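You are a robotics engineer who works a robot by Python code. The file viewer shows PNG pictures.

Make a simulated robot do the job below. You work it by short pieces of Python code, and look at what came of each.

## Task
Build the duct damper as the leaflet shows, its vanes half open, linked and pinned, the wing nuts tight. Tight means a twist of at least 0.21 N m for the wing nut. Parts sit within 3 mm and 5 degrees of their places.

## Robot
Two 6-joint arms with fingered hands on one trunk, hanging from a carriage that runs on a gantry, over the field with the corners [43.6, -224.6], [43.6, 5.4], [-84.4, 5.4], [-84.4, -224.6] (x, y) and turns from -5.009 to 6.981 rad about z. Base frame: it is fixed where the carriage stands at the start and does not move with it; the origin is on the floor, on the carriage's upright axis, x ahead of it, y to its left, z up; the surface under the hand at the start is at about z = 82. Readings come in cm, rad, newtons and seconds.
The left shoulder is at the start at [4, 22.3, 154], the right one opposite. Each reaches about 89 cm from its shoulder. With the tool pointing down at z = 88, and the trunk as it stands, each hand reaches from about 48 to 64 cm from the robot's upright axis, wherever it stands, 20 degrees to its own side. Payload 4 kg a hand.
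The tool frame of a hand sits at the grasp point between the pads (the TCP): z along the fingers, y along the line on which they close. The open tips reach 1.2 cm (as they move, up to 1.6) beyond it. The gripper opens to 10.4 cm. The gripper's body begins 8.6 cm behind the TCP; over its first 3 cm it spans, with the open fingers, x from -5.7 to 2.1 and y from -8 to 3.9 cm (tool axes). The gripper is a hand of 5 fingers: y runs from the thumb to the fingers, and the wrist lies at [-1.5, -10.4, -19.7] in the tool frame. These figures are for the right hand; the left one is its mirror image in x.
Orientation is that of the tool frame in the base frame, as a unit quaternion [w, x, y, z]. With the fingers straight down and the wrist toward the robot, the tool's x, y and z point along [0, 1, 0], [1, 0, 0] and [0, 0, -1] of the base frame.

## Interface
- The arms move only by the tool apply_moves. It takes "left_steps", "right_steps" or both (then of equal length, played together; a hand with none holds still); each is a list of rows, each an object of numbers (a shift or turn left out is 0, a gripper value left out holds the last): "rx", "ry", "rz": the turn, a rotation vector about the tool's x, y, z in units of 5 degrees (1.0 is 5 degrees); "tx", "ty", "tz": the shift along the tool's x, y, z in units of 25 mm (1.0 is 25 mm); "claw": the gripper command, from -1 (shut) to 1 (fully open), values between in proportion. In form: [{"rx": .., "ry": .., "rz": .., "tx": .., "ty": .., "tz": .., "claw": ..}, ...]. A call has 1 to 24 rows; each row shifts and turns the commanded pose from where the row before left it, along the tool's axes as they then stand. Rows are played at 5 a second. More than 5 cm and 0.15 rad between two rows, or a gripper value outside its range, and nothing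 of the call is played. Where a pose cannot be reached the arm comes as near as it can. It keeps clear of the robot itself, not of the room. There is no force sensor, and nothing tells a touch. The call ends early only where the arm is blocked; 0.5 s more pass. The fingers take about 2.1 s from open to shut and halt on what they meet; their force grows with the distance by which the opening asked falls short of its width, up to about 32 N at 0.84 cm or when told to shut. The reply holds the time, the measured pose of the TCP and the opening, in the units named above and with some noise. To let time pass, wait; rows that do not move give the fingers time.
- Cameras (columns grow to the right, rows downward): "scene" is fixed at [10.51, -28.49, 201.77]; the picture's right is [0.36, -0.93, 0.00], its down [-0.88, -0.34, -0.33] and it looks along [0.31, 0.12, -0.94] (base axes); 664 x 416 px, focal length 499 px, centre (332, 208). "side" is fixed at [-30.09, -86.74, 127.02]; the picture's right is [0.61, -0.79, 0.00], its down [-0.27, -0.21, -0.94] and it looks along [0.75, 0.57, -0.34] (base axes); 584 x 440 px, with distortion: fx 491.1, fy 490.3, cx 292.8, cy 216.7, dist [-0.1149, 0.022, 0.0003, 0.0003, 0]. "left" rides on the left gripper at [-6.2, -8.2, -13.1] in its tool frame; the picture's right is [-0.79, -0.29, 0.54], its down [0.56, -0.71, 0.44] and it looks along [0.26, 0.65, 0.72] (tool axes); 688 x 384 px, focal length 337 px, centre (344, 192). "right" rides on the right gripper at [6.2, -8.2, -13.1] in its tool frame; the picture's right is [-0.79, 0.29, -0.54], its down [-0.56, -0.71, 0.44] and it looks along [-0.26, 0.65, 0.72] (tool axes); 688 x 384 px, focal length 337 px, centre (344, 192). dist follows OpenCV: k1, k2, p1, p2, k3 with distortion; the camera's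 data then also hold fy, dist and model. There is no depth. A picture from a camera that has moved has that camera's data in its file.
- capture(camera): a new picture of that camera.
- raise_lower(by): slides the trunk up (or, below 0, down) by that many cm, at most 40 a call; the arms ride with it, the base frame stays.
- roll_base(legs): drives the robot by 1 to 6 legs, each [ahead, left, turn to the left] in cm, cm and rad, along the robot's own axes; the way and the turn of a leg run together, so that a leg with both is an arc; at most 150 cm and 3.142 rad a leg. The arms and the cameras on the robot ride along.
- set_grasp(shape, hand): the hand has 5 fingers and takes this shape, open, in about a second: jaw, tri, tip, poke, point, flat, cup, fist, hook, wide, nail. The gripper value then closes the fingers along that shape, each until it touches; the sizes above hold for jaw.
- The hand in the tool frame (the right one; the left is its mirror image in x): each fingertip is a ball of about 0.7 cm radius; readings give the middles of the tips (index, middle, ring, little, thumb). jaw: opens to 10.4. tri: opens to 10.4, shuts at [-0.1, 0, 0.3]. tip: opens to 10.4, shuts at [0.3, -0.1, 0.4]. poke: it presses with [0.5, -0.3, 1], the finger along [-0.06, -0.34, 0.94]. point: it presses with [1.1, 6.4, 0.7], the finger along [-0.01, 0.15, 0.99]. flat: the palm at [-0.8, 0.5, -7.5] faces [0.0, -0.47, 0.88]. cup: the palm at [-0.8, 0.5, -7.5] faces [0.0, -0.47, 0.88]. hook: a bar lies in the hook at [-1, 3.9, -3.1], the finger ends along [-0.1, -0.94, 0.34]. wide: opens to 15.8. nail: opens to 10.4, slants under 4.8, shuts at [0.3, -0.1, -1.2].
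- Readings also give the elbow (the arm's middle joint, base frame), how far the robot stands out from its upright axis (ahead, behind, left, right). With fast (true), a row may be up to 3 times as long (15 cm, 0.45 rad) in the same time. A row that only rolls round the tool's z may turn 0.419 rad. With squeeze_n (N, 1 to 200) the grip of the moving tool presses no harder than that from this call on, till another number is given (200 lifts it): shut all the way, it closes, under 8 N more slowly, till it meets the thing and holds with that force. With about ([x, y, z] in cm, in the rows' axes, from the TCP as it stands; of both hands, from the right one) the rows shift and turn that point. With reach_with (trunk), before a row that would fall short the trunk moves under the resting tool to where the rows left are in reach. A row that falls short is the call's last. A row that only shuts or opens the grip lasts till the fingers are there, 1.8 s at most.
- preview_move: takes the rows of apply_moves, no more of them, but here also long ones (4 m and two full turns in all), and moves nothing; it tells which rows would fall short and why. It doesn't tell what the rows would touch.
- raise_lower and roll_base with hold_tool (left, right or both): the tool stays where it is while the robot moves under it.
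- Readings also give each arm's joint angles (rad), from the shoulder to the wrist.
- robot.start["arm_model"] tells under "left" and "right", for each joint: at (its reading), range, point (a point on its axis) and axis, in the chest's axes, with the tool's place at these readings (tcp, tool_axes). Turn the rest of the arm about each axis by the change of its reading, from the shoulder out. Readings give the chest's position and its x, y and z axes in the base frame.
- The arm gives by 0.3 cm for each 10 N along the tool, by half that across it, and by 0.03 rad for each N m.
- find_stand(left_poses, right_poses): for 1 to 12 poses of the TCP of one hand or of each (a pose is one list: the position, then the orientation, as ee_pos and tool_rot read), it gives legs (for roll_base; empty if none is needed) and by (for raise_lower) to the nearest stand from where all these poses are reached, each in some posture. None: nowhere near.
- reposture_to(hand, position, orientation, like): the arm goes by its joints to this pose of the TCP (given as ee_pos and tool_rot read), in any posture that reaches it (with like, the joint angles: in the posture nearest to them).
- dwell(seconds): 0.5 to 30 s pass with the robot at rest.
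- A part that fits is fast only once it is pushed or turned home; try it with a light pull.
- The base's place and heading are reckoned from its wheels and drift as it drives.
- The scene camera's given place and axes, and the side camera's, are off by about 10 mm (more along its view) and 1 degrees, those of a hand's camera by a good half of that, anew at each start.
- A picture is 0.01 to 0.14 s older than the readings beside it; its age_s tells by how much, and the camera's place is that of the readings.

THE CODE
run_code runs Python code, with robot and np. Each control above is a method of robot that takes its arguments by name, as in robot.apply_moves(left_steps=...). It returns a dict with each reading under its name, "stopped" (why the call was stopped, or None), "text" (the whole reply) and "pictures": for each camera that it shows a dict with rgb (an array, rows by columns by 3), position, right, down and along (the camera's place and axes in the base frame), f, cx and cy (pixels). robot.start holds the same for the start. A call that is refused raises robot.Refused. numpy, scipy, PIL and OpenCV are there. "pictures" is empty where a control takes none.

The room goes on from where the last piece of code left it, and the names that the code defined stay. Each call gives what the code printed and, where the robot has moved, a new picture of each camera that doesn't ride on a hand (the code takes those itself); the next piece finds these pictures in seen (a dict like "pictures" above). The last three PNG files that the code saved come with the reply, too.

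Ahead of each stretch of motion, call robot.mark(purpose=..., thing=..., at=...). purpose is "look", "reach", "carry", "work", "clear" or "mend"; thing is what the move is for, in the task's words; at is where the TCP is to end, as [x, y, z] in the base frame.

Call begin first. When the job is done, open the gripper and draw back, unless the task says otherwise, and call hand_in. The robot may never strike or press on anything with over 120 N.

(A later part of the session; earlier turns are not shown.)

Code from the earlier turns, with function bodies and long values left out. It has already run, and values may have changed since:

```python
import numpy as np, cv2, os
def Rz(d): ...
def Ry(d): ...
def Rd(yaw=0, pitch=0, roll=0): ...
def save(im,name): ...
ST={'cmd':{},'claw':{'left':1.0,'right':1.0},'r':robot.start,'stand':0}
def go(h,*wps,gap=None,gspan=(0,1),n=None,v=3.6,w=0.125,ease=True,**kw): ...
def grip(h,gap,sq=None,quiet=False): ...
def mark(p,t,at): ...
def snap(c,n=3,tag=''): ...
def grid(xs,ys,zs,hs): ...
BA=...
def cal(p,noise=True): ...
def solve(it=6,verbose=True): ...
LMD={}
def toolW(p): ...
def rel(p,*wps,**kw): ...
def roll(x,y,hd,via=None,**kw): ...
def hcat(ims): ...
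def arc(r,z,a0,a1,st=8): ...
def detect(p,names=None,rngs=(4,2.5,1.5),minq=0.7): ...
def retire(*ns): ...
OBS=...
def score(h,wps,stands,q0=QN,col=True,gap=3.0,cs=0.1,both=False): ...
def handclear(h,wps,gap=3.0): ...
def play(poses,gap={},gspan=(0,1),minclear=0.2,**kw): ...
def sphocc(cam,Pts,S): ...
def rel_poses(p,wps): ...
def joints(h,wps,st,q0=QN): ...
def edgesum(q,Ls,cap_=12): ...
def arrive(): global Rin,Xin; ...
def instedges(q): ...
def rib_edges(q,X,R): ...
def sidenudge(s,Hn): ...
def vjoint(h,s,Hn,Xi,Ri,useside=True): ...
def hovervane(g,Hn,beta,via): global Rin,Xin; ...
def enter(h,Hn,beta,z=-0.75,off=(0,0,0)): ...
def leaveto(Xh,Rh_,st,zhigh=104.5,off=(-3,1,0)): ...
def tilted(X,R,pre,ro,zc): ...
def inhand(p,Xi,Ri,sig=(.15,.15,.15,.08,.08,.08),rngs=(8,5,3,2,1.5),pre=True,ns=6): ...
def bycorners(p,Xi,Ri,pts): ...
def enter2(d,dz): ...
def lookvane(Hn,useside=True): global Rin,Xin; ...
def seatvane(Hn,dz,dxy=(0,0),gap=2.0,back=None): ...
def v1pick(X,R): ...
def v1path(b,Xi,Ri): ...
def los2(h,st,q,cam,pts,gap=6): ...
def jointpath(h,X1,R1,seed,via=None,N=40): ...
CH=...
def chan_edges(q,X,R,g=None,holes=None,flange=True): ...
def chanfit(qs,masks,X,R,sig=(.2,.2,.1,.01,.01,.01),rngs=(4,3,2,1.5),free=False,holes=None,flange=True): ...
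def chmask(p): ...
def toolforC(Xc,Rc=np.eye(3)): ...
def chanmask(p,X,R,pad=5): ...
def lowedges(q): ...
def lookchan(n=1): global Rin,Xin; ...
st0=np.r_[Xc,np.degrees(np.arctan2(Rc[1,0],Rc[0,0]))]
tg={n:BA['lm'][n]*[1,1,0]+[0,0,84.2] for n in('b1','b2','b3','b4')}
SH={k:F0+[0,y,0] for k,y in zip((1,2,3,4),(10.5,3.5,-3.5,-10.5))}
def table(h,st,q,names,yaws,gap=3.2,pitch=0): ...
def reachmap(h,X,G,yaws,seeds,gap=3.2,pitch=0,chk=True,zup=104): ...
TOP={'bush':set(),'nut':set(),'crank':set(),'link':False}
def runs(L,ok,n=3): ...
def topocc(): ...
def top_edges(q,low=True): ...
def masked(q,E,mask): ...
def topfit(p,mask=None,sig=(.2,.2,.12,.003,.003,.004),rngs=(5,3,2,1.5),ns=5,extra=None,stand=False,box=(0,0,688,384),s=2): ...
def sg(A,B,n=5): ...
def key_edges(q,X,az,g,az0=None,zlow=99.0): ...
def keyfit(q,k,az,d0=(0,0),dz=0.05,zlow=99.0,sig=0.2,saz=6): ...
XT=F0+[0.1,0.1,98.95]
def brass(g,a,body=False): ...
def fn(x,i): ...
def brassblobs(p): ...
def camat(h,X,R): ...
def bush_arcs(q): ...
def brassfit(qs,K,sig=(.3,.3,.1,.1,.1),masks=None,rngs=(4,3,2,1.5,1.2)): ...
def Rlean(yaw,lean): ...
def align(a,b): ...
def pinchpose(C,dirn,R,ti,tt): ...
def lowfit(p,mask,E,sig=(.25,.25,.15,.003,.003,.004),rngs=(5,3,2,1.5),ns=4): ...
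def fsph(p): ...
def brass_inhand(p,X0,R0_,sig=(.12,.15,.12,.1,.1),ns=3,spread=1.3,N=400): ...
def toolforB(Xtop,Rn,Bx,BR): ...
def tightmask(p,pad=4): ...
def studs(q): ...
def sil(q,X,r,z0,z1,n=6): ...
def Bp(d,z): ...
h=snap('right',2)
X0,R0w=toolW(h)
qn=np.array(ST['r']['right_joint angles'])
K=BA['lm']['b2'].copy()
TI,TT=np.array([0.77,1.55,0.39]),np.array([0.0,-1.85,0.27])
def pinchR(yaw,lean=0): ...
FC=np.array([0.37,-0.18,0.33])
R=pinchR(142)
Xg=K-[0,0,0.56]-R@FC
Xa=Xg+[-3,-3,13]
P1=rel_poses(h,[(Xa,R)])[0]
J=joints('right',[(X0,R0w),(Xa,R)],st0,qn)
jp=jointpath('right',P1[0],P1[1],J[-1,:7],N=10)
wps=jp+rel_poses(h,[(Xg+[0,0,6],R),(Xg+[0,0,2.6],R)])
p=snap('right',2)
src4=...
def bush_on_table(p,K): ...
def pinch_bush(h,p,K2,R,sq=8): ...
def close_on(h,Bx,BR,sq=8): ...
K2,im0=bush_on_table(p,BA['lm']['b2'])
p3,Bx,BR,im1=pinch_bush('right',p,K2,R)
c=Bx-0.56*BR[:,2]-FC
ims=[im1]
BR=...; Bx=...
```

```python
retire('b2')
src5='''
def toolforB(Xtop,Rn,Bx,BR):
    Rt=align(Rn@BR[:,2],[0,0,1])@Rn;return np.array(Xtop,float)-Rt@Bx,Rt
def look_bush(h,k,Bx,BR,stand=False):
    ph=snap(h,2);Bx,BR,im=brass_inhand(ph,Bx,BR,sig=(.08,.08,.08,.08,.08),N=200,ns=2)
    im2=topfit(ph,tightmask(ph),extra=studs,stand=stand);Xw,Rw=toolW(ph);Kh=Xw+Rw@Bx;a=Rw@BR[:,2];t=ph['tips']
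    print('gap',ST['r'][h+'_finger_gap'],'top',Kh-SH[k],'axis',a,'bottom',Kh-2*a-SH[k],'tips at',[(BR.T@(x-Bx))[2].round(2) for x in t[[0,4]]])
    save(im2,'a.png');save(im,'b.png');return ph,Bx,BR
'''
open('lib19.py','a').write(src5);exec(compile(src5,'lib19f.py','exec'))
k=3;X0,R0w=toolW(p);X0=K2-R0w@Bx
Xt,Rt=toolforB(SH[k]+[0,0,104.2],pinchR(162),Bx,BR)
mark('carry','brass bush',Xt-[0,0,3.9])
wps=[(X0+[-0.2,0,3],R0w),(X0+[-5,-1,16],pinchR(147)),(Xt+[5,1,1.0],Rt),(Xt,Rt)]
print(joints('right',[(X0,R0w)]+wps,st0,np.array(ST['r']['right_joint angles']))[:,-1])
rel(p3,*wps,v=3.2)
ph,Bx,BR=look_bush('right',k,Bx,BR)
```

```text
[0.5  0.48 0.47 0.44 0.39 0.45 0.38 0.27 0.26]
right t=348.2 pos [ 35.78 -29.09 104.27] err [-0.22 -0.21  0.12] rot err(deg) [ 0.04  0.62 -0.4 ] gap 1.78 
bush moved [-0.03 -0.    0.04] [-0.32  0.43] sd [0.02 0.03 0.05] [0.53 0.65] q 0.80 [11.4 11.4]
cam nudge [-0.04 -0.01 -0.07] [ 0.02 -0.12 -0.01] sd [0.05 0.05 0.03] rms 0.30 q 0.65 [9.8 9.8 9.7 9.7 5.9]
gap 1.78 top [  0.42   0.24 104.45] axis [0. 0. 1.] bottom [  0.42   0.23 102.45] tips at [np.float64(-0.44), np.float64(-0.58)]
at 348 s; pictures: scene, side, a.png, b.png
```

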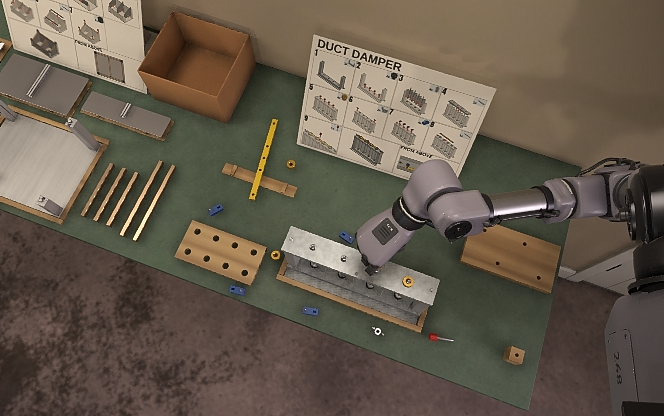

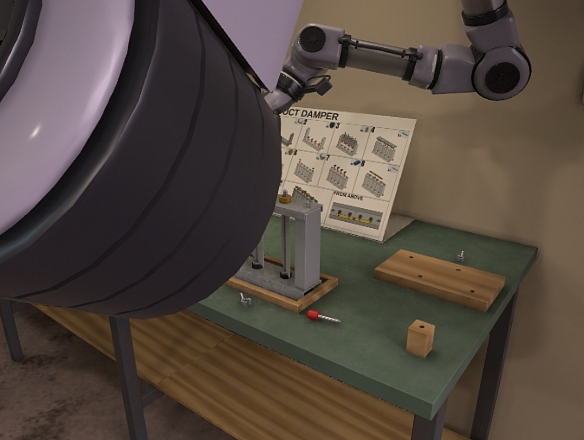

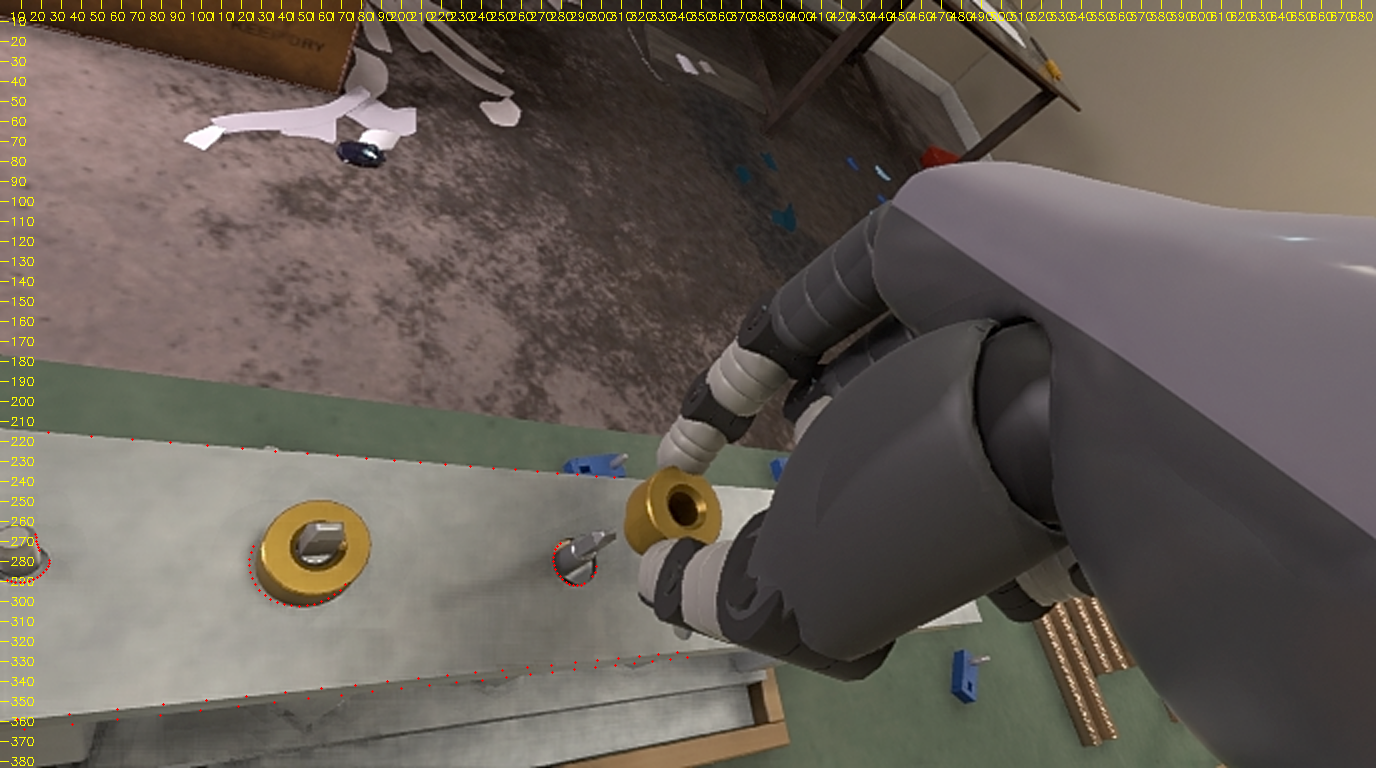

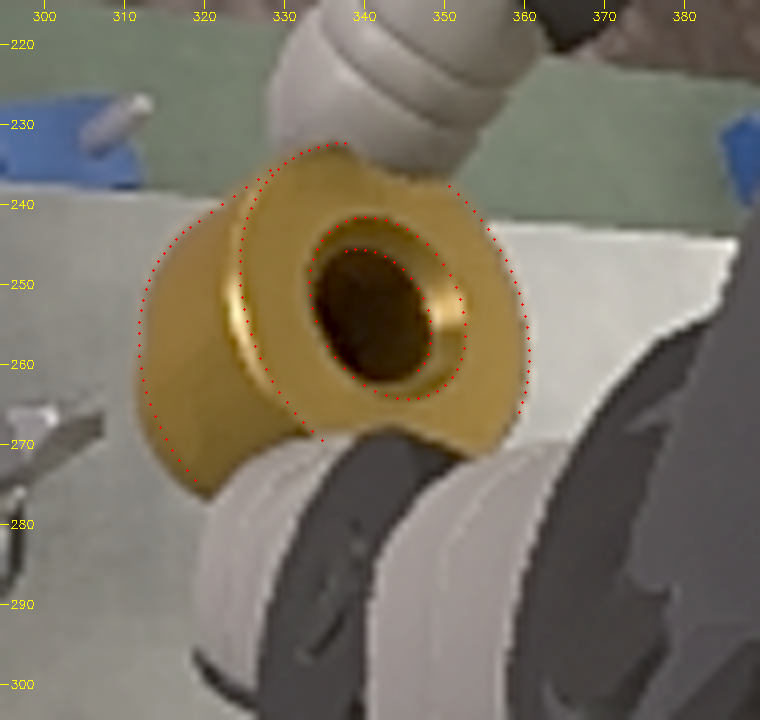

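```python
src6='''
def HC(k): return XT*[1,1,0]+[0,CH['T%d'%k][1],0]
def top_edges(q,low=True):
    hs=['Tpf','Tpb']+['T%d'%k for k in SH if k not in TOP['bush']]+['Ts%d'%k for k in(1,2) if k not in TOP['nut']]
    E=chan_edges(q,XT,np.eye(3),holes=hs,flange=True);S=topocc();out=[]
    for L in E: out+=runs(L,~sphocc(q['position'],L+(q['position']-L)/np.linalg.norm(q['position']-L,axis=1)[:,None]*0.1,S))
    for k in TOP['bush']:
        v=SH[k]-q['position'];a=np.degrees(np.arctan2(v[1],v[0]));out.append(arc(1.08,0.02,a+100,a+260,16)+HC(k)+[0,0,XT[2]])
    return out
'''
open('lib19.py','a').write(src6);exec(compile(src6,'lib19g.py','exec'))
im2=topfit(ph,tightmask(ph));save(im2,'a.png');Xw,Rw=toolW(ph);Kh=Xw+Rw@Bx;print('top rel. hole',Kh-HC(k))
x,im=keyfit(cal(ph),3,105.5,d0=(0.05,0));
K4,t4,im4=brassfit([cal(ph)],HC(4)+[0,0,100.07],sig=(.1,.1,.1,.01,.01));print(K4-HC(4));save(hcat([im,im4]),'b.png')
```

```text
cam nudge [-0.04  0.   -0.07] [-0.   -0.12 -0.01] sd [0.05 0.05 0.03] rms 0.29 q 0.75 [10.1 10.  10.  10.   6.8]
top rel. hole [  0.32   0.15 104.44]
key 3 [  0.    -0.07 106.17  -0.  ] sd [0.02 0.03 1.35 0.05] rms 0.30 [9.6 9.5 9.5 7.3 7.2]
brass [ 35.39 -36.47 100.15] [0.36 0.32] sd [0.01 0.01 0.04] [0.34 0.34] rms 0.28 q 0.83
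[ -0.04  -0.01 100.15]
at 348 s; pictures: a.png, b.png
```

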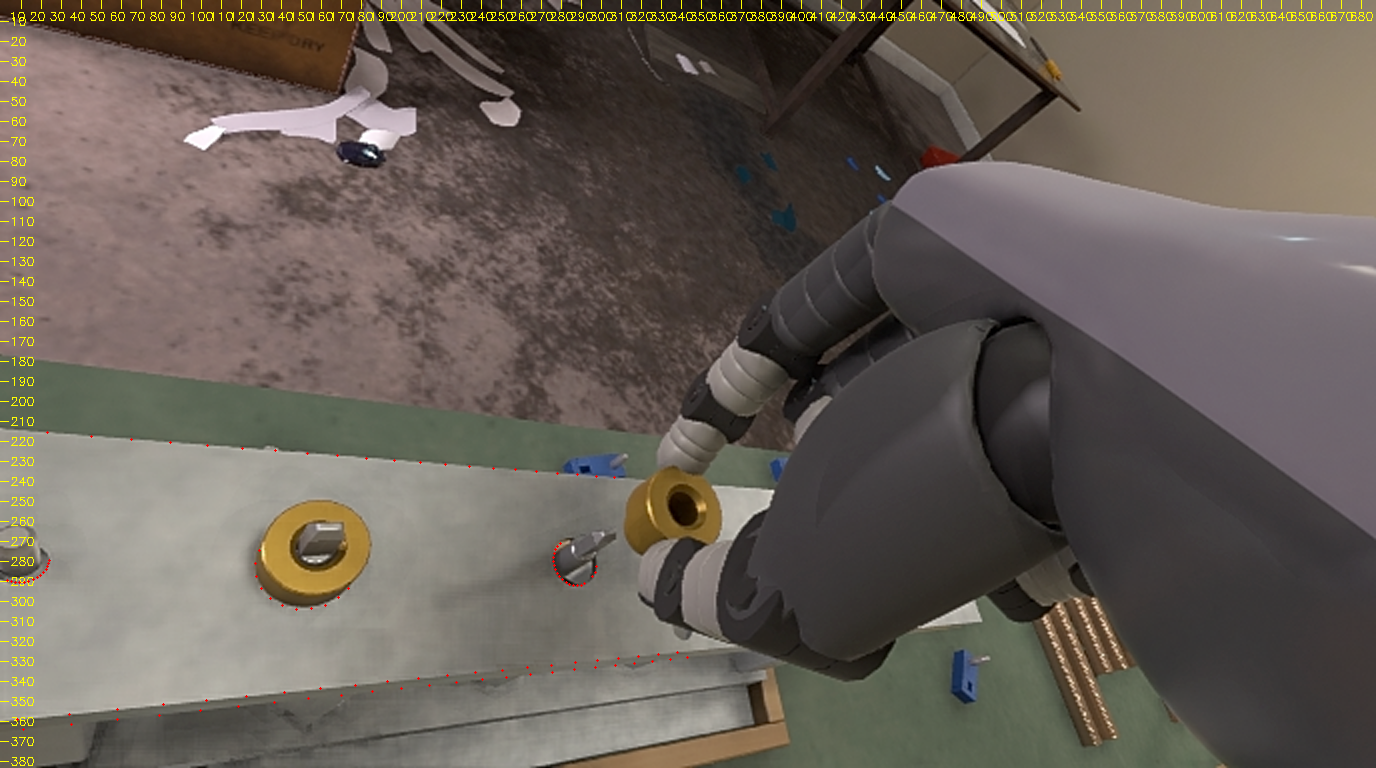

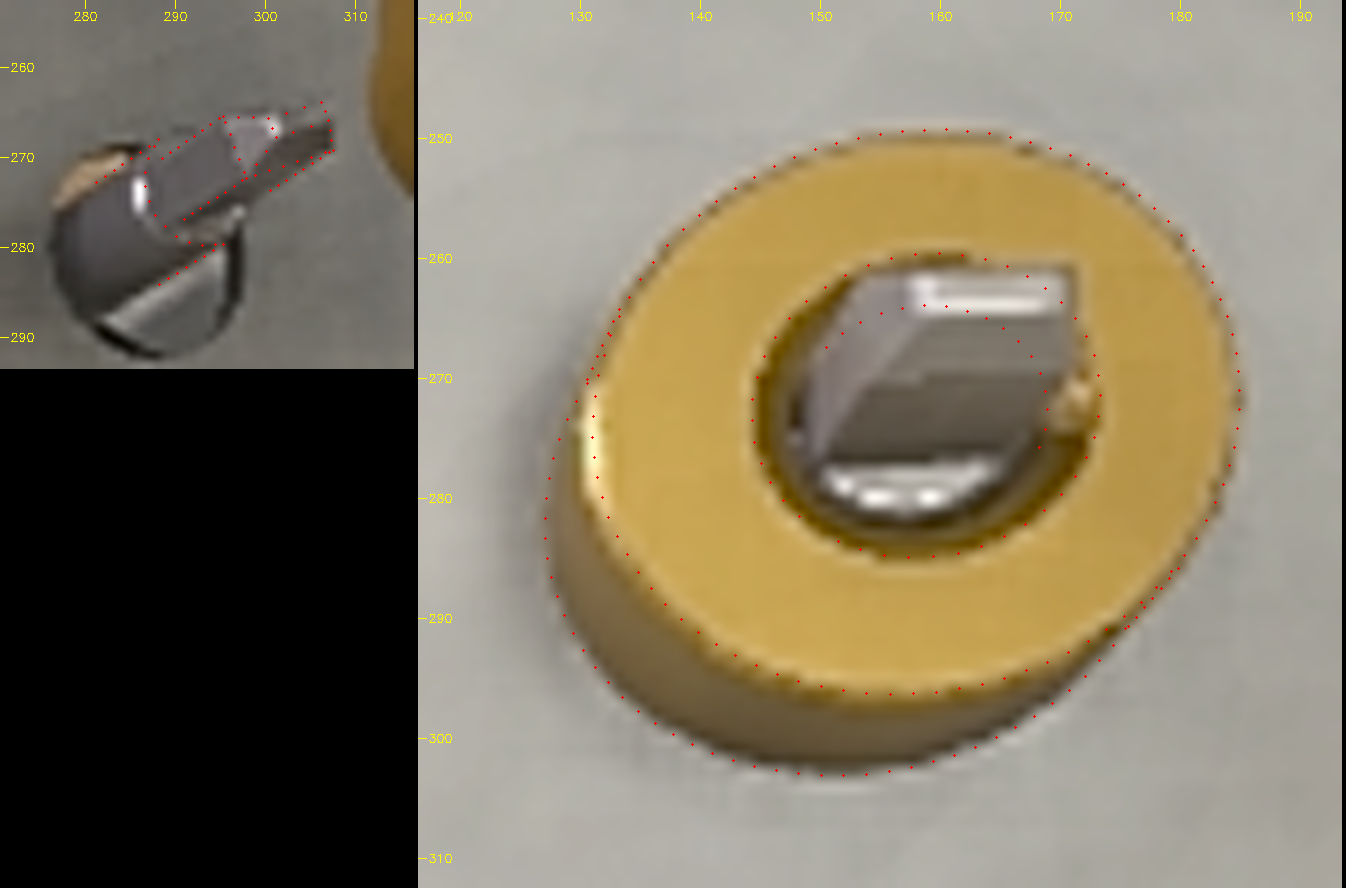

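```python
def Bp(C,z,R_=None): return toolforB(np.array([C[0],C[1],z]),Rw if R_ is None else R_,Bx,BR)
Ck=SH[k]+[x[0],x[1],0];Ch=HC(k)
rel(ph,Bp(Ck,103.6),Bp(Ck,102.4),Bp((Ck+Ch)/2,101.8),Bp(Ch,101.3),v=0.8,minclear=-2)
ph,Bx,BR=look_bush('right',k,Bx,BR)
```

```text
right t=349.7 pos [ 35.5  -29.08 101.08] err [-0.17 -0.05  0.08] rot err(deg) [-0.22  0.62 -0.4 ] gap 1.72 
bush moved [0.04 0.02 0.03] [0.05 0.43] sd [0.02 0.03 0.04] [0.59 0.75] q 0.80 [11.1 10.8]
cam nudge [ 0.08 -0.01 -0.06] [ 0.05 -0.14  0.14] sd [0.04 0.04 0.03] rms 0.31 q 0.79 [10. 10. 10. 10. 10.]
gap 1.72 top [ -0.02   0.14 101.18] axis [0.01 0.01 1.  ] bottom [-0.04  0.13 99.18] tips at [np.float64(-0.41), np.float64(-0.54)]
at 350 s; pictures: scene, side, a.png, b.png
```

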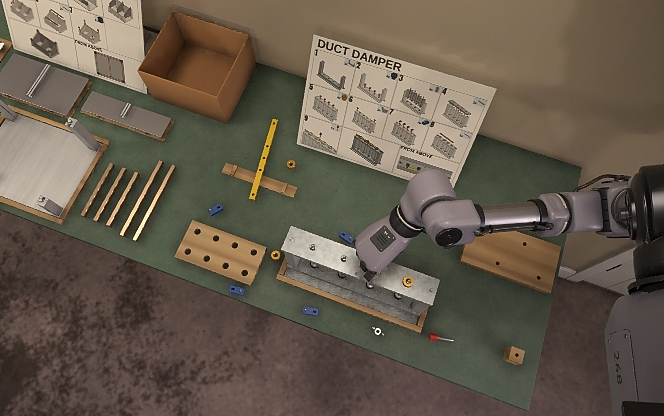

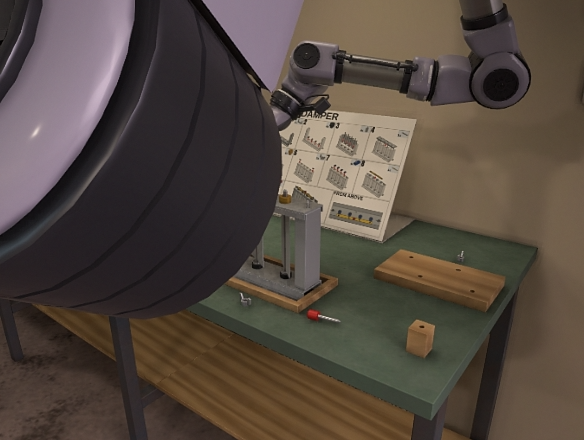

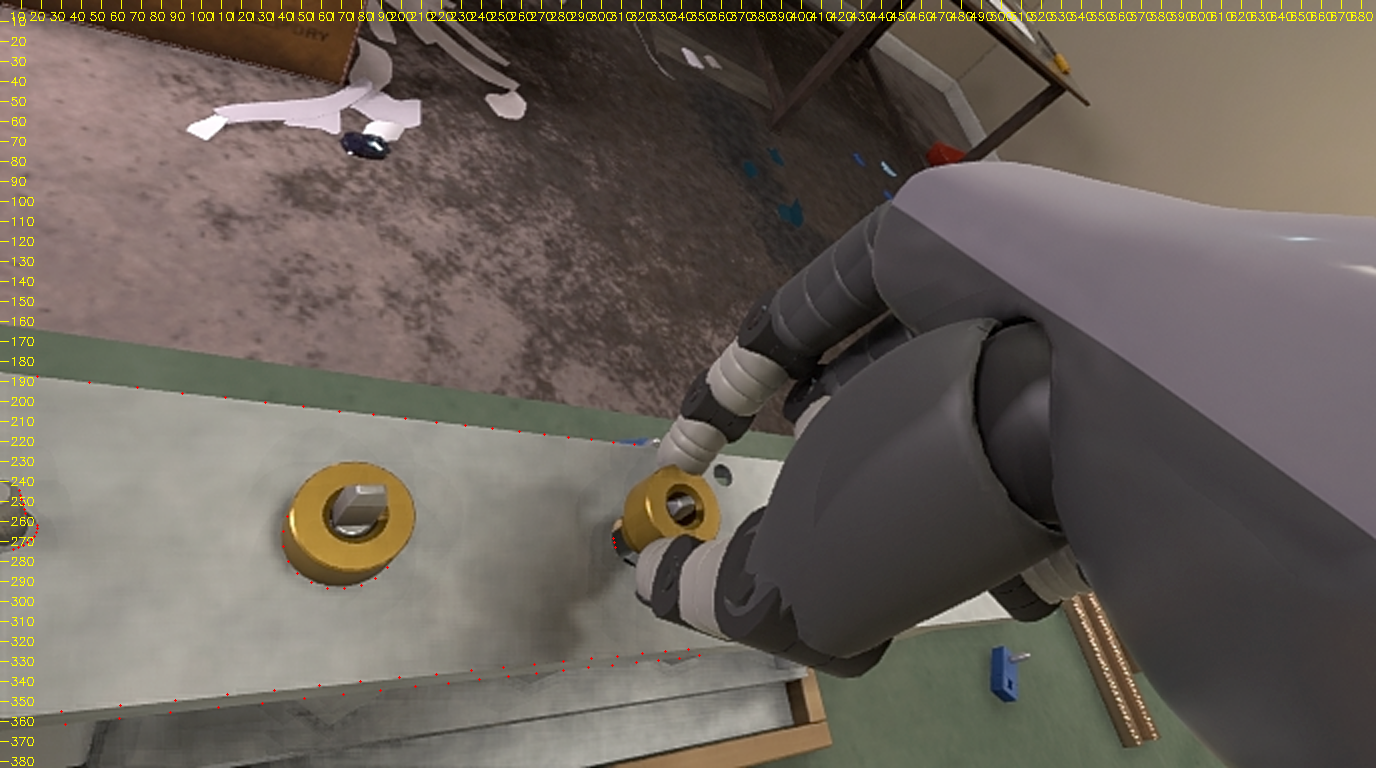

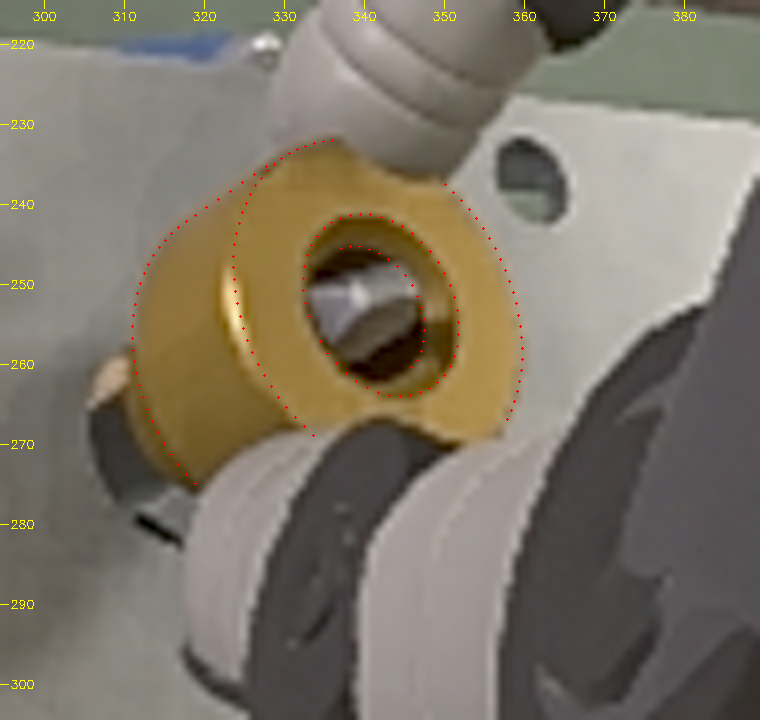

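```python
Xw,Rw=toolW(ph)
rel(ph,Bp(Ch+[0.02,0,0],101.15),Bp(Ch+[0.01,0,0],100.9),Bp(Ch,100.3),n=6,minclear=-2)
ph,Bx,BR=look_bush('right',k,Bx,BR)
```

```text
right clearance 0.84 row 5 sphere 8 chan
right t=351.0 pos [ 35.45 -29.21 100.16] err [-0.35 -0.14  0.04] rot err(deg) [ 0.14  0.77 -0.42] gap 1.7 
bush moved [-0.01  0.04  0.03] [4.5 1.9] sd [0.02 0.03 0.04] [0.62 0.74] q 0.66 [10.8 10.8]
cam nudge [-0.03  0.07 -0.02] [ 0.05 -0.06  0.11] sd [0.04 0.04 0.03] rms 0.33 q 0.73 [9.7 9.6 9.6 9.6 5.7]
gap 1.7 top [  0.12   0.05 100.33] axis [ 0.06 -0.07  1.  ] bottom [ 0.    0.19 98.34] tips at [np.float64(-0.5), np.float64(-0.38)]
at 351 s; pictures: scene, side, a.png, b.png
```

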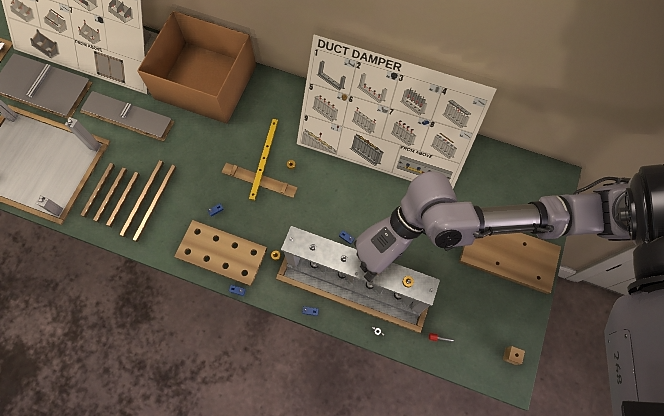

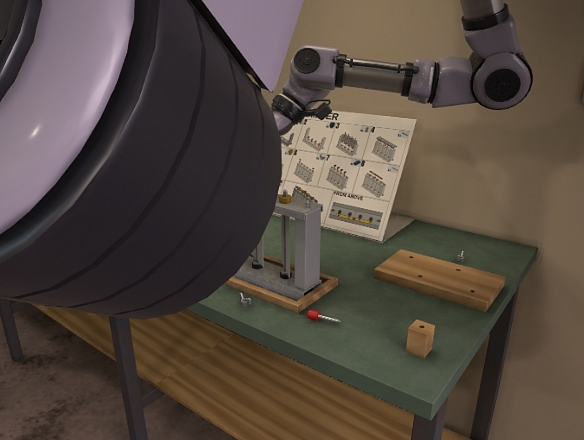

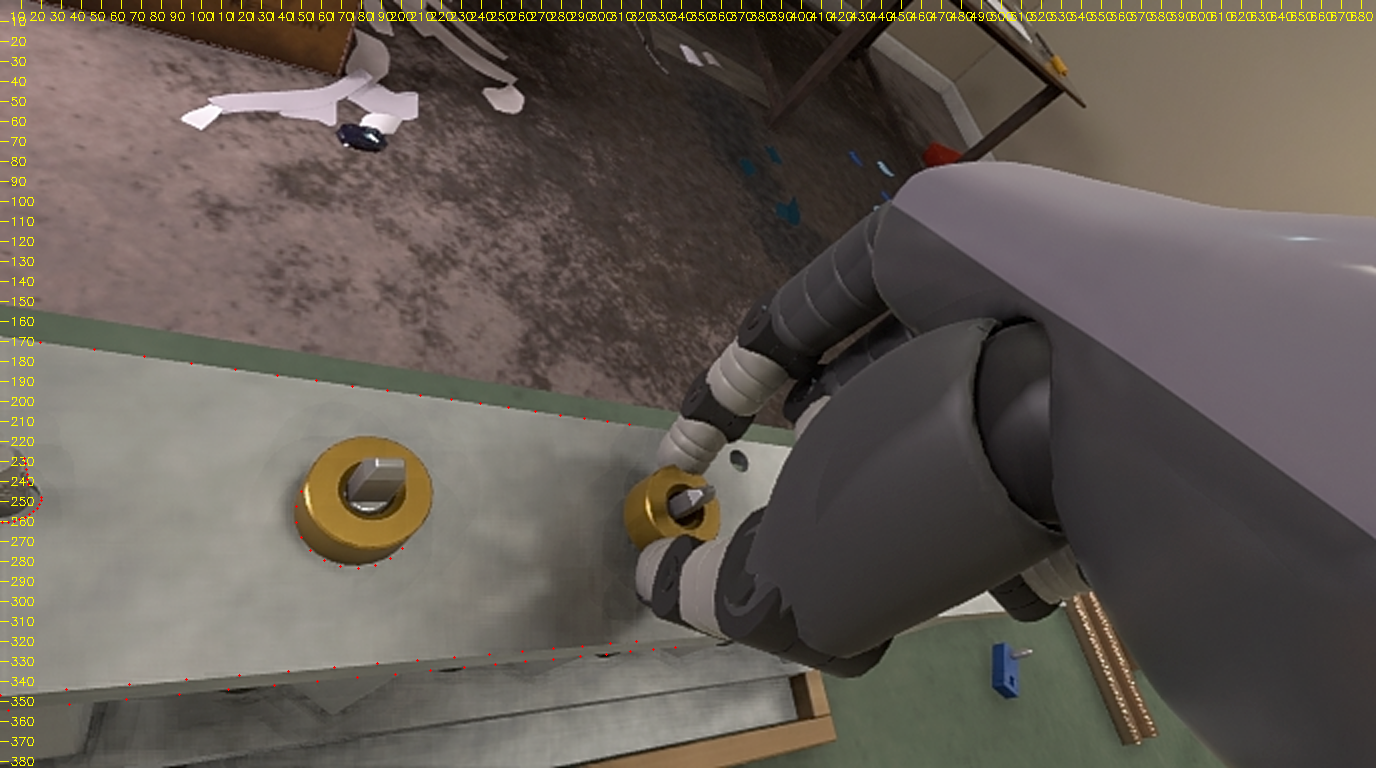

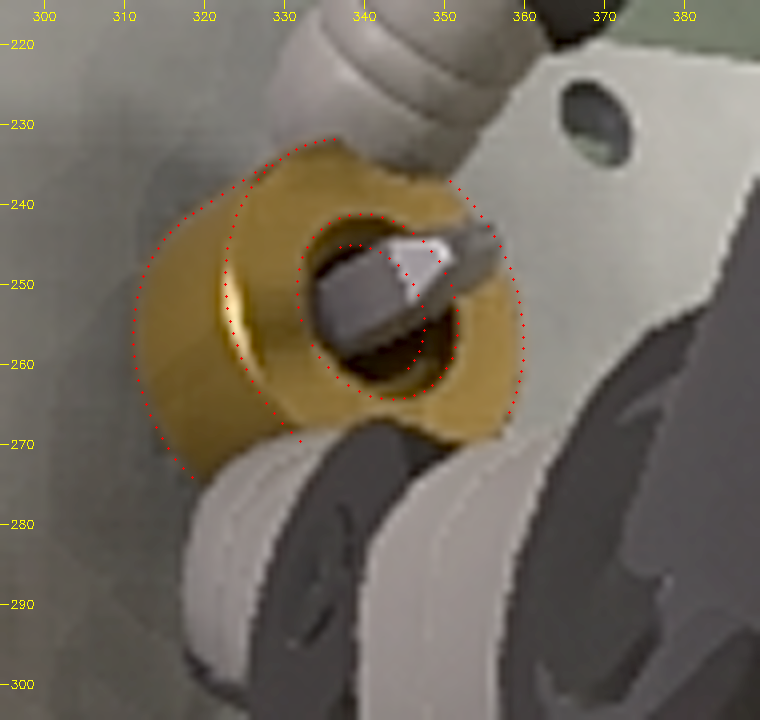

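```python
def let_go(h,thing,g=3.0,up=(0,0,4.2),sq=4):
    X,R=ST['cmd'][h];mark('clear',thing,X+up)
    play({h:[(X+[0,0,0.02],R),(X+[0,0,0.05],R),(X+[0,0,0.1],R)]},{h:g},squeeze_n=sq,minclear=-2,quiet=True)
    X,R=ST['cmd'][h];go(h,(X+[0,0,1.8],R),(X+up,R),minclear=-2)
let_go('right','brass bush')
TOP['bush'].add(3)
h=snap('right',2);save(topfit(h,tightmask(h,8)),'a.png')
K4,t4,im4=brassfit([cal(h)],HC(3)+[0,0,100.1],sig=(.1,.1,.1,.01,.01),masks=[tightmask(h,1)&(np.arange(688)[None]>312)]);print(K4-HC(3));save(im4,'b.png')
for k in(3,4): OBS['B%d'%k]=(HC(k)[0]-1.1,HC(k)[0]+1.1,HC(k)[1]-1.1,HC(k)[1]+1.1,98.9,100.1)
OBS['rack']=(25,35.3,-3,17.3,82,83.35)
qn=np.array(ST['r']['right_joint angles'])
G=grid([12,18,24,30],[-62,-56,-50,-44],[146,152],[90,98,106,114])
def reachR(h,X,Rs,G,seeds,gap=3.2,chk=True,zup=104):
    out=np.full((len(Rs),len(G)),-9.)
    for i,R in enumerate(Rs):
        wps=[(X*[1,1,0]+[0,0,max(zup,X[2]+3)],R),(X,R)]
        if chk and handclear(h,wps,gap)[0]<0.4: continue
        for s in seeds:
            M,C=score(h,[wps[1]],G,np.array(s),both=True);M2,C2=score(h,[wps[0]],G,np.array(s),both=True)
            out[i]=np.maximum(out[i],np.where(np.minimum(C,C2)>1.0,np.minimum(M,M2),-5))
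    return out
yaws=np.arange(100,226,12);RM={}
for n in ['b1','b4','H1','H2']: RM[n]=reachR('right',tg[n],[pinchR(y) for y in yaws],G,[qn],chk=n[0]=='b')
tot=np.min([RM[n].max(0) for n in RM],0)
for i in np.argsort(-tot)[:8]: print(G[i],round(tot[i],2),{n:(int(yaws[RM[n][:,i].argmax()]),round(float(RM[n][:,i].max()),2)) for n in RM})
print([(int(y),handclear('right',[(tg['b4']+[0,0,20],pinchR(y)),(tg['b4'],pinchR(y))],3.2)) for y in yaws[5:]])
```

```text
right clearance 0.82 row 0 sphere 8 chan
right t=353.6 pos [ 35.69 -29.15 104.64] err [-0.11 -0.08  0.22] rot err(deg) [ 0.3   0.72 -0.42] gap 3.11 
cam nudge [ 0.07  0.11 -0.09] [ 0.06 -0.09 -0.02] sd [0.05 0.05 0.03] rms 0.32 q 0.71 [9.7 9.7 9.7 9.7 7.5]
brass [ 35.41 -29.48 100.03] [0.74 0.37] sd [0.01 0.03 0.05] [0.45 0.4 ] rms 0.33 q 0.74
[ -0.02  -0.02 100.03]
[ 12. -62. 146. 106.] 0.38 {'b1': (112, 0.42), 'b4': (184, 0.49), 'H1': (196, 0.55), 'H2': (208, 0.38)}
[ 30. -62. 152. 114.] 0.35 {'b1': (136, 0.44), 'b4': (184, 0.37), 'H1': (196, 0.45), 'H2': (196, 0.35)}
[ 24. -62. 152. 114.] 0.34 {'b1': (124, 0.34), 'b4': (184, 0.48), 'H1': (196, 0.53), 'H2': (208, 0.38)}
[ 18. -62. 146. 106.] 0.33 {'b1': (124, 0.5), 'b4': (184, 0.41), 'H1': (196, 0.43), 'H2': (208, 0.33)}
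[ 18. -56. 152.  98.] 0.32 {'b1': (112, 0.34), 'b4': (184, 0.32), 'H1': (172, 0.43), 'H2': (196, 0.34)}
[ 12. -56. 152. 106.] 0.32 {'b1': (112, 0.32), 'b4': (184, 0.56), 'H1': (208, 0.52), 'H2': (220, 0.4)}
[ 18. -56. 152. 106.] 0.31 {'b1': (124, 0.41), 'b4': (184, 0.45), 'H1': (196, 0.45), 'H2': (208, 0.31)}
[ 12. -62. 146.  98.] 0.29 {'b1': (100, 0.29), 'b4': (184, 0.3), 'H1': (172, 0.5), 'H2': (196, 0.41)}
[(160, (-1.52, 14, 33, 'chan')), (172, (-0.45, 11, 12, 'chan')), (184, (0.62, 11, 12, 'chan')), (196, (1.17, 14, 0, 'nest')), (208, (0.74, 14, 0, 'nest')), (220, (0.38, 8, 3, 'chan'))]
at 354 s; pictures: scene, side, a.png, b.png
```

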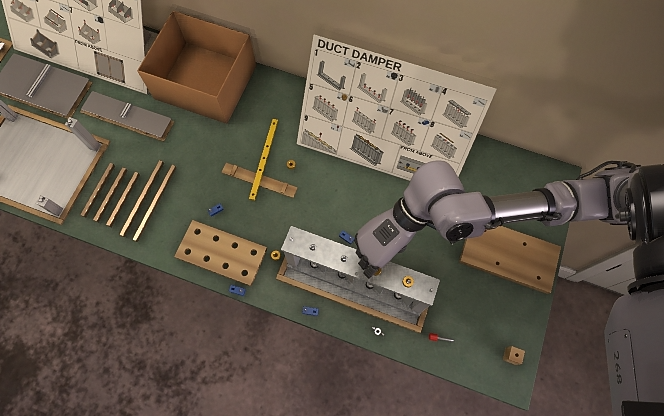

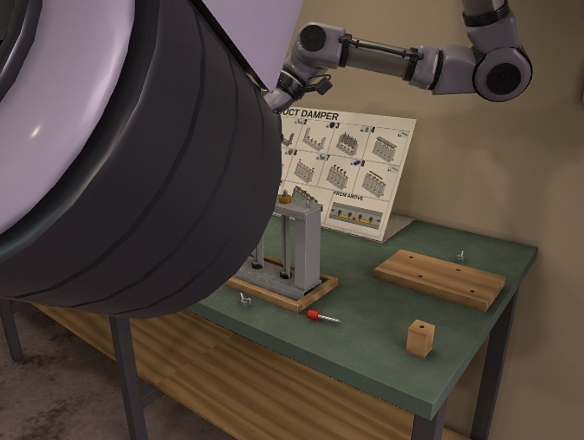

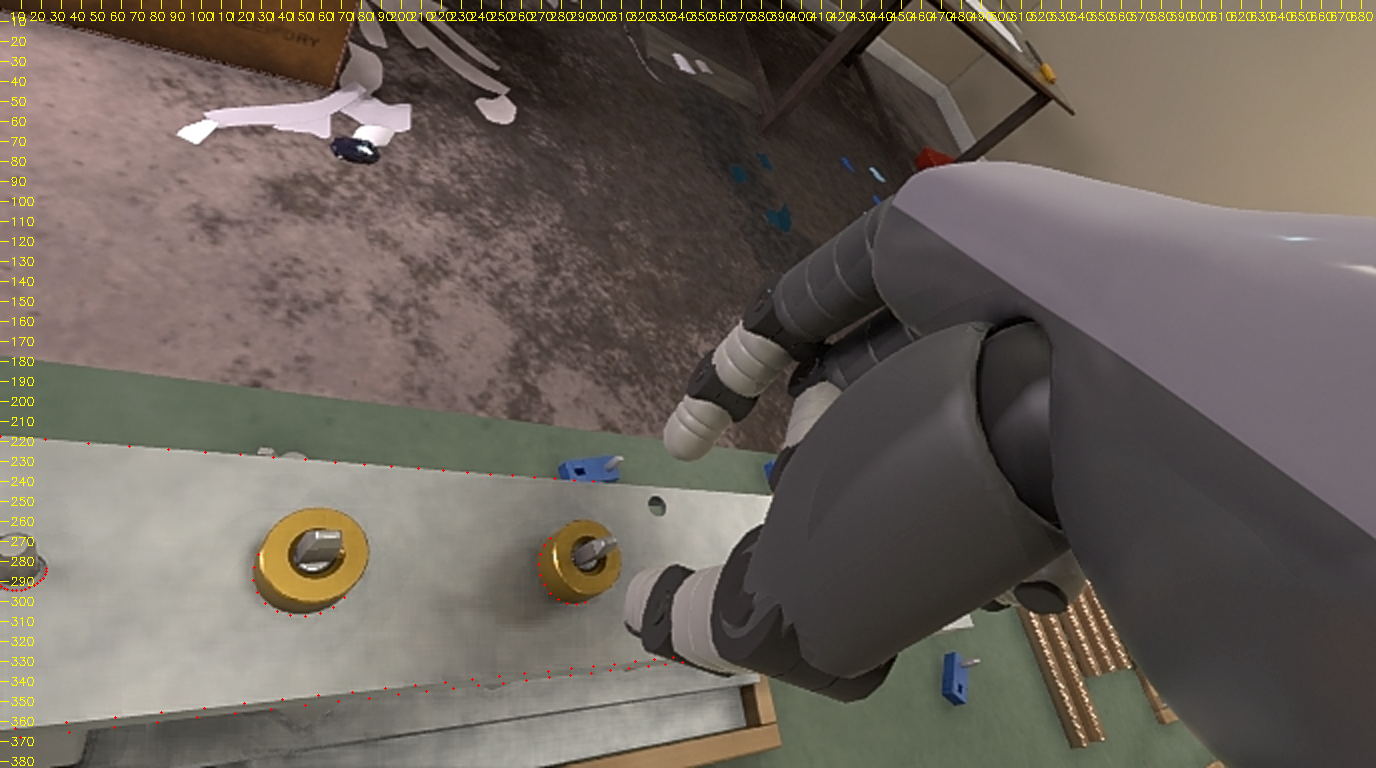

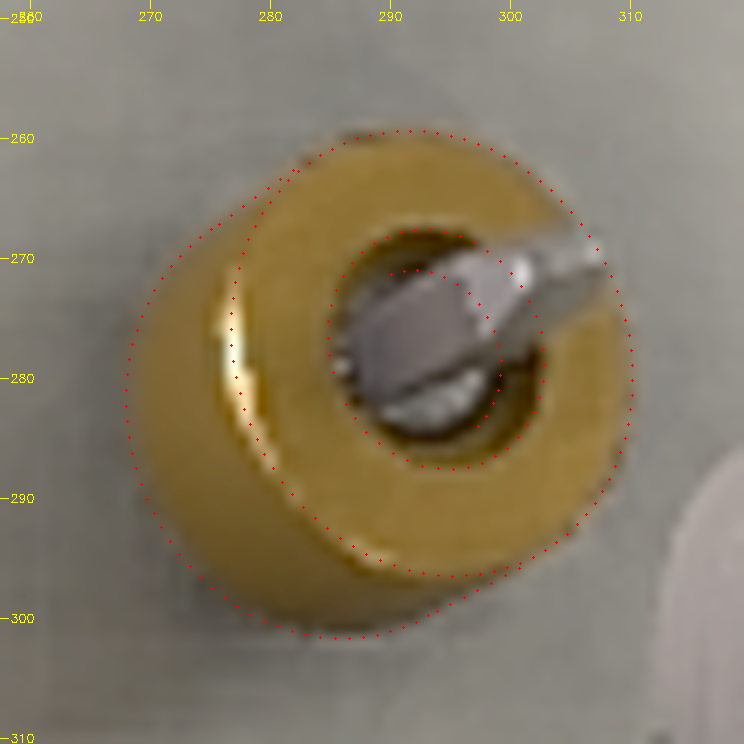

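```python
st1=np.array([16,-56,151.9,106])
for n in ('b1','b4','H1','H2'): print(n,[(int(y),round(float(reachR('right',tg[n],[pinchR(y)],st1[None],[qn],chk=False)[0,0]),2)) for y in (112,124,136,150,165,180,196,208)])
K=BA['lm']['b4'].copy();R=pinchR(196);Xg=K-[0,0,0.56]-R@FC
mark('reach','brass bush',Xg)
roll(16,-56,106)
h=snap('right',2);save(topfit(h,tightmask(h,8),sig=(.4,.4,.12,.003,.003,.006),rngs=(8,5,3,2,1.5),stand=True,extra=studs),'a.png');print(toolW(h)[0])
```

```text
b1 [(112, 0.29), (124, 0.4), (136, -0.09), (150, -0.51), (165, -0.73), (180, -1.09), (196, -1.38), (208, -1.51)]
b4 [(112, -5.0), (124, -5.0), (136, -5.0), (150, 0.43), (165, 0.47), (180, 0.49), (196, 0.42), (208, 0.25)]
H1 [(112, 0.27), (124, 0.27), (136, 0.27), (150, 0.29), (165, 0.33), (180, 0.38), (196, 0.46), (208, 0.43)]
H2 [(112, 0.17), (124, 0.16), (136, 0.15), (150, 0.16), (165, 0.18), (180, 0.22), (196, 0.27), (208, 0.32)]
legs [[12.18, 0.44, -0.0]] chest [ 15.99 -55.92 151.91] 106.06 [16.06, -55.93, 1.851] None
left t=355.1 pos [-35.14 -21.77 114.42] err [ 0.14 -0.31 -0.07] rot err(deg) [ 0.16  0.15 -0.19] gap 3.36 
right t=355.1 pos [ 31.8  -17.58 104.42] err [-0.19 -0.1  -0.06] rot err(deg) [ 0.29  0.72 -0.42] gap 3.11 
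cam nudge [ 0.15  0.14 -0.1 ] [-0.05 -0.04  0.24] sd [0.06 0.04 0.04] rms 0.36 q 0.72 [9.9 9.9 9.9 6.6 6.6]
stand [0.1  0.06] 0.28422796322090393
[ 31.85 -17.59 104.44]
at 355 s; pictures: scene, side, a.png
```

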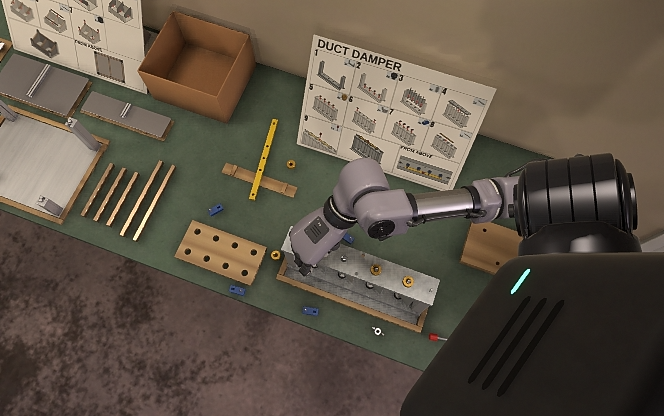

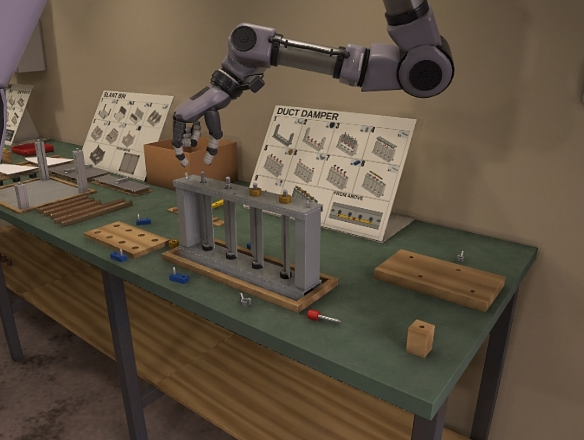

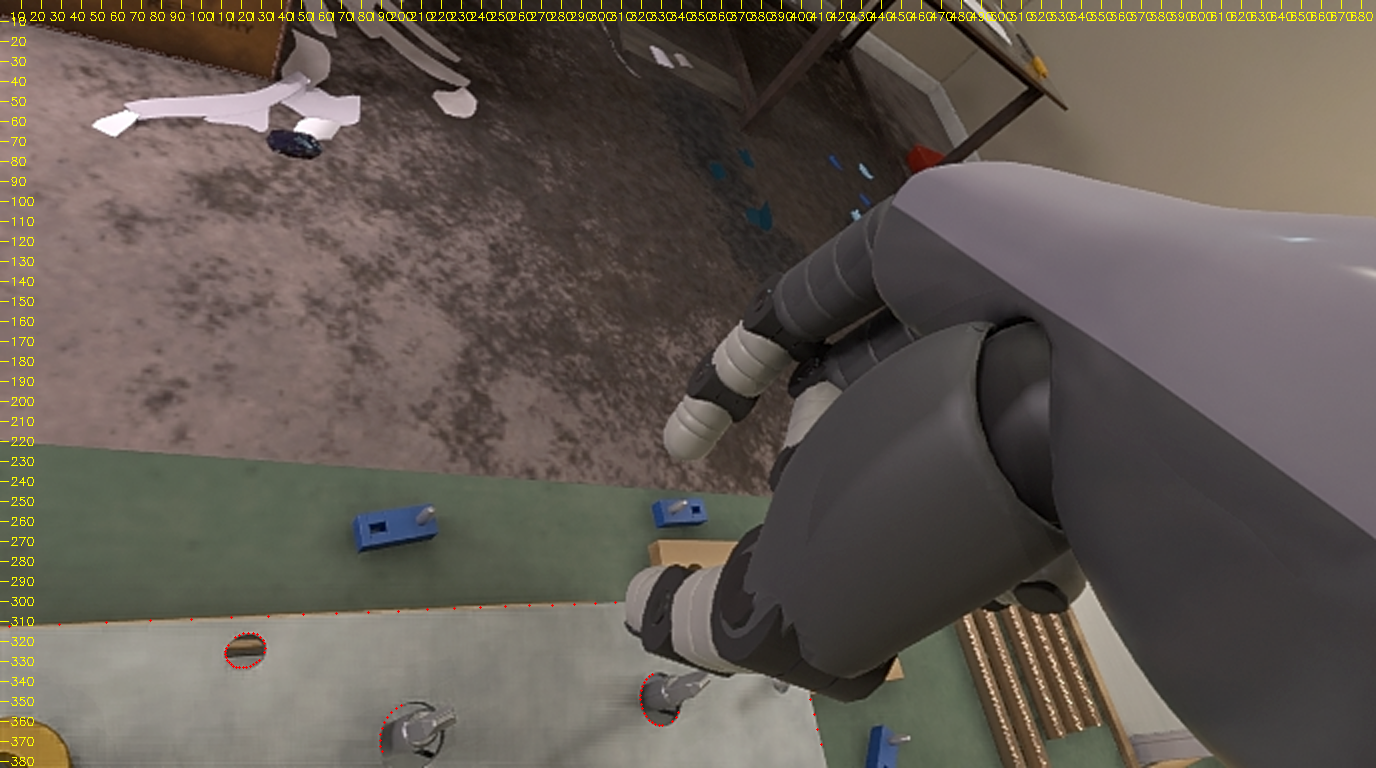

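```python
wps=[(np.array([34,-6,104.5]),pinchR(185)),(Xg+[0.6,2.2,15],R),(Xg+[0.3,1.0,7],R),(Xg+[0,0,2.6],R)]
print(handclear('right',[toolW(h)]+wps+[(Xg,R)],3.2))
rel(h,*wps)
p=snap('right',2);print(detect(p,list(LMD)));solve(2,1);save(p['rgb'],'a.png')
K2,im0=bush_on_table(p,BA['lm']['b4']);save(im0,'b.png')
```

```text
(1.41, 25, 1, 'nest')
right t=357.8 pos [33.78 -5.64 86.66] err [-0.4  -0.16  0.11] rot err(deg) [-0.01  0.87 -0.75] gap 3.12 
['R3', 'R5', 'R6', 'b4']
n 351 median px 0.09 view rms [0.05 0.04 0.04] [0.05 0.05 0.06]
outliers []
bush moved [-0.01  0.03 -0.01] [0.09 0.07] sd [0.01 0.02 0.04] [0.22 0.22] q 0.80 [11.2 11.2]
bush at [34.14 -5.94 84.14] off [-0.03  0.    0.01]
at 358 s; pictures: scene, side, a.png, b.png
```

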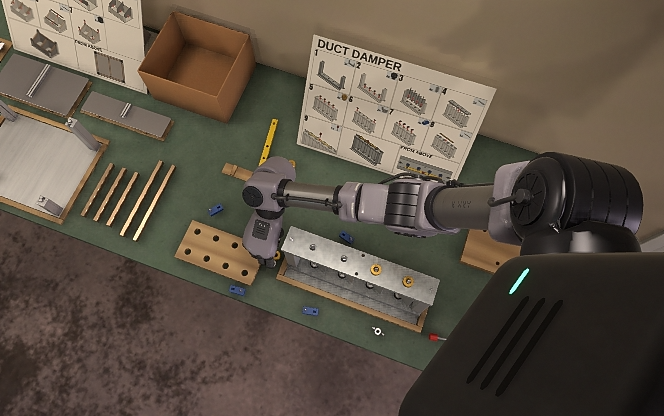

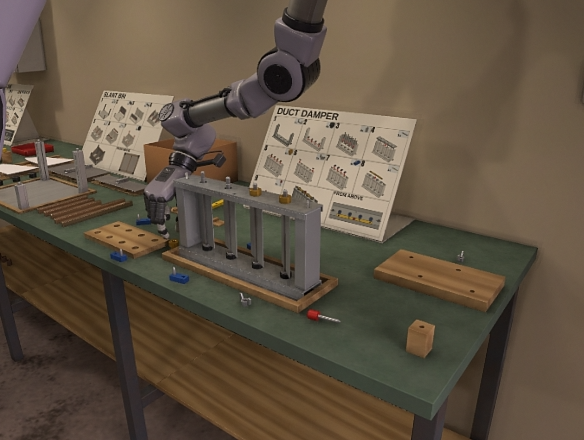

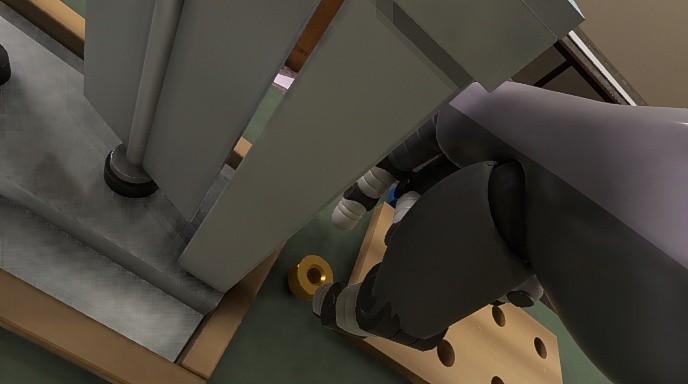

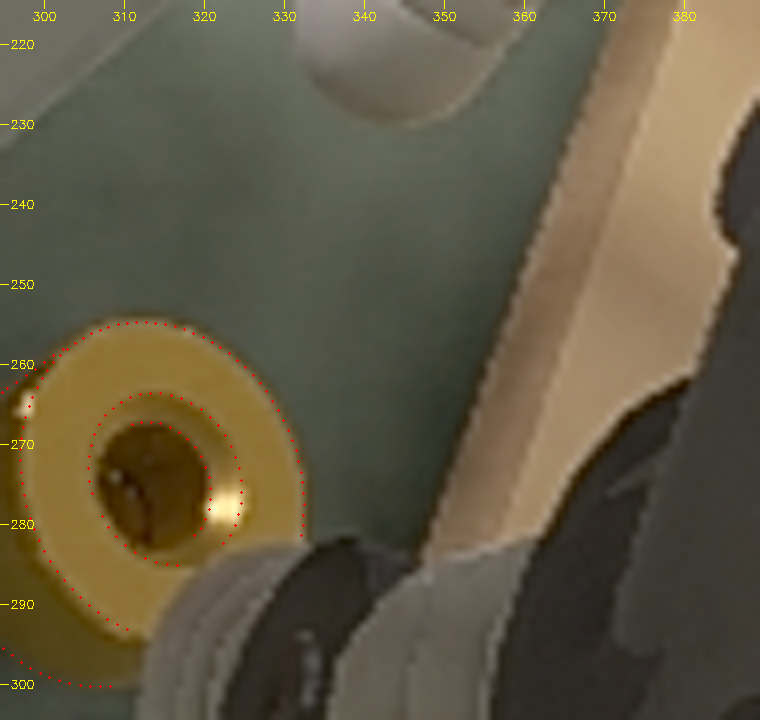

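```python
p3,Bx,BR,im1=pinch_bush('right',p,K2,R)
c=Bx-0.56*BR[:,2]-FC
ims=[im1]
if abs(c[0])<0.13 and abs(c[2])<0.15 and abs(c[1])<0.3:
    ph,Bx,BR,im2=close_on('right',Bx,BR);ims.append(im2)
save(hcat(ims),'a.png')
```

```text
right t=358.9 pos [34.05 -5.38 84.16] err [-0.31 -0.04  0.15] rot err(deg) [-0.19  1.05 -0.5 ] gap 3.12 
bush moved [0.17 0.02 0.05] [0.09 0.06] sd [0.01 0.02 0.03] [0.21 0.21] q 0.78 [11.2 11.2]
flange centre in tool [ 0.54 -0.16  0.38] off [0.17 0.02 0.05]
at 359 s; pictures: scene, side, a.png
```

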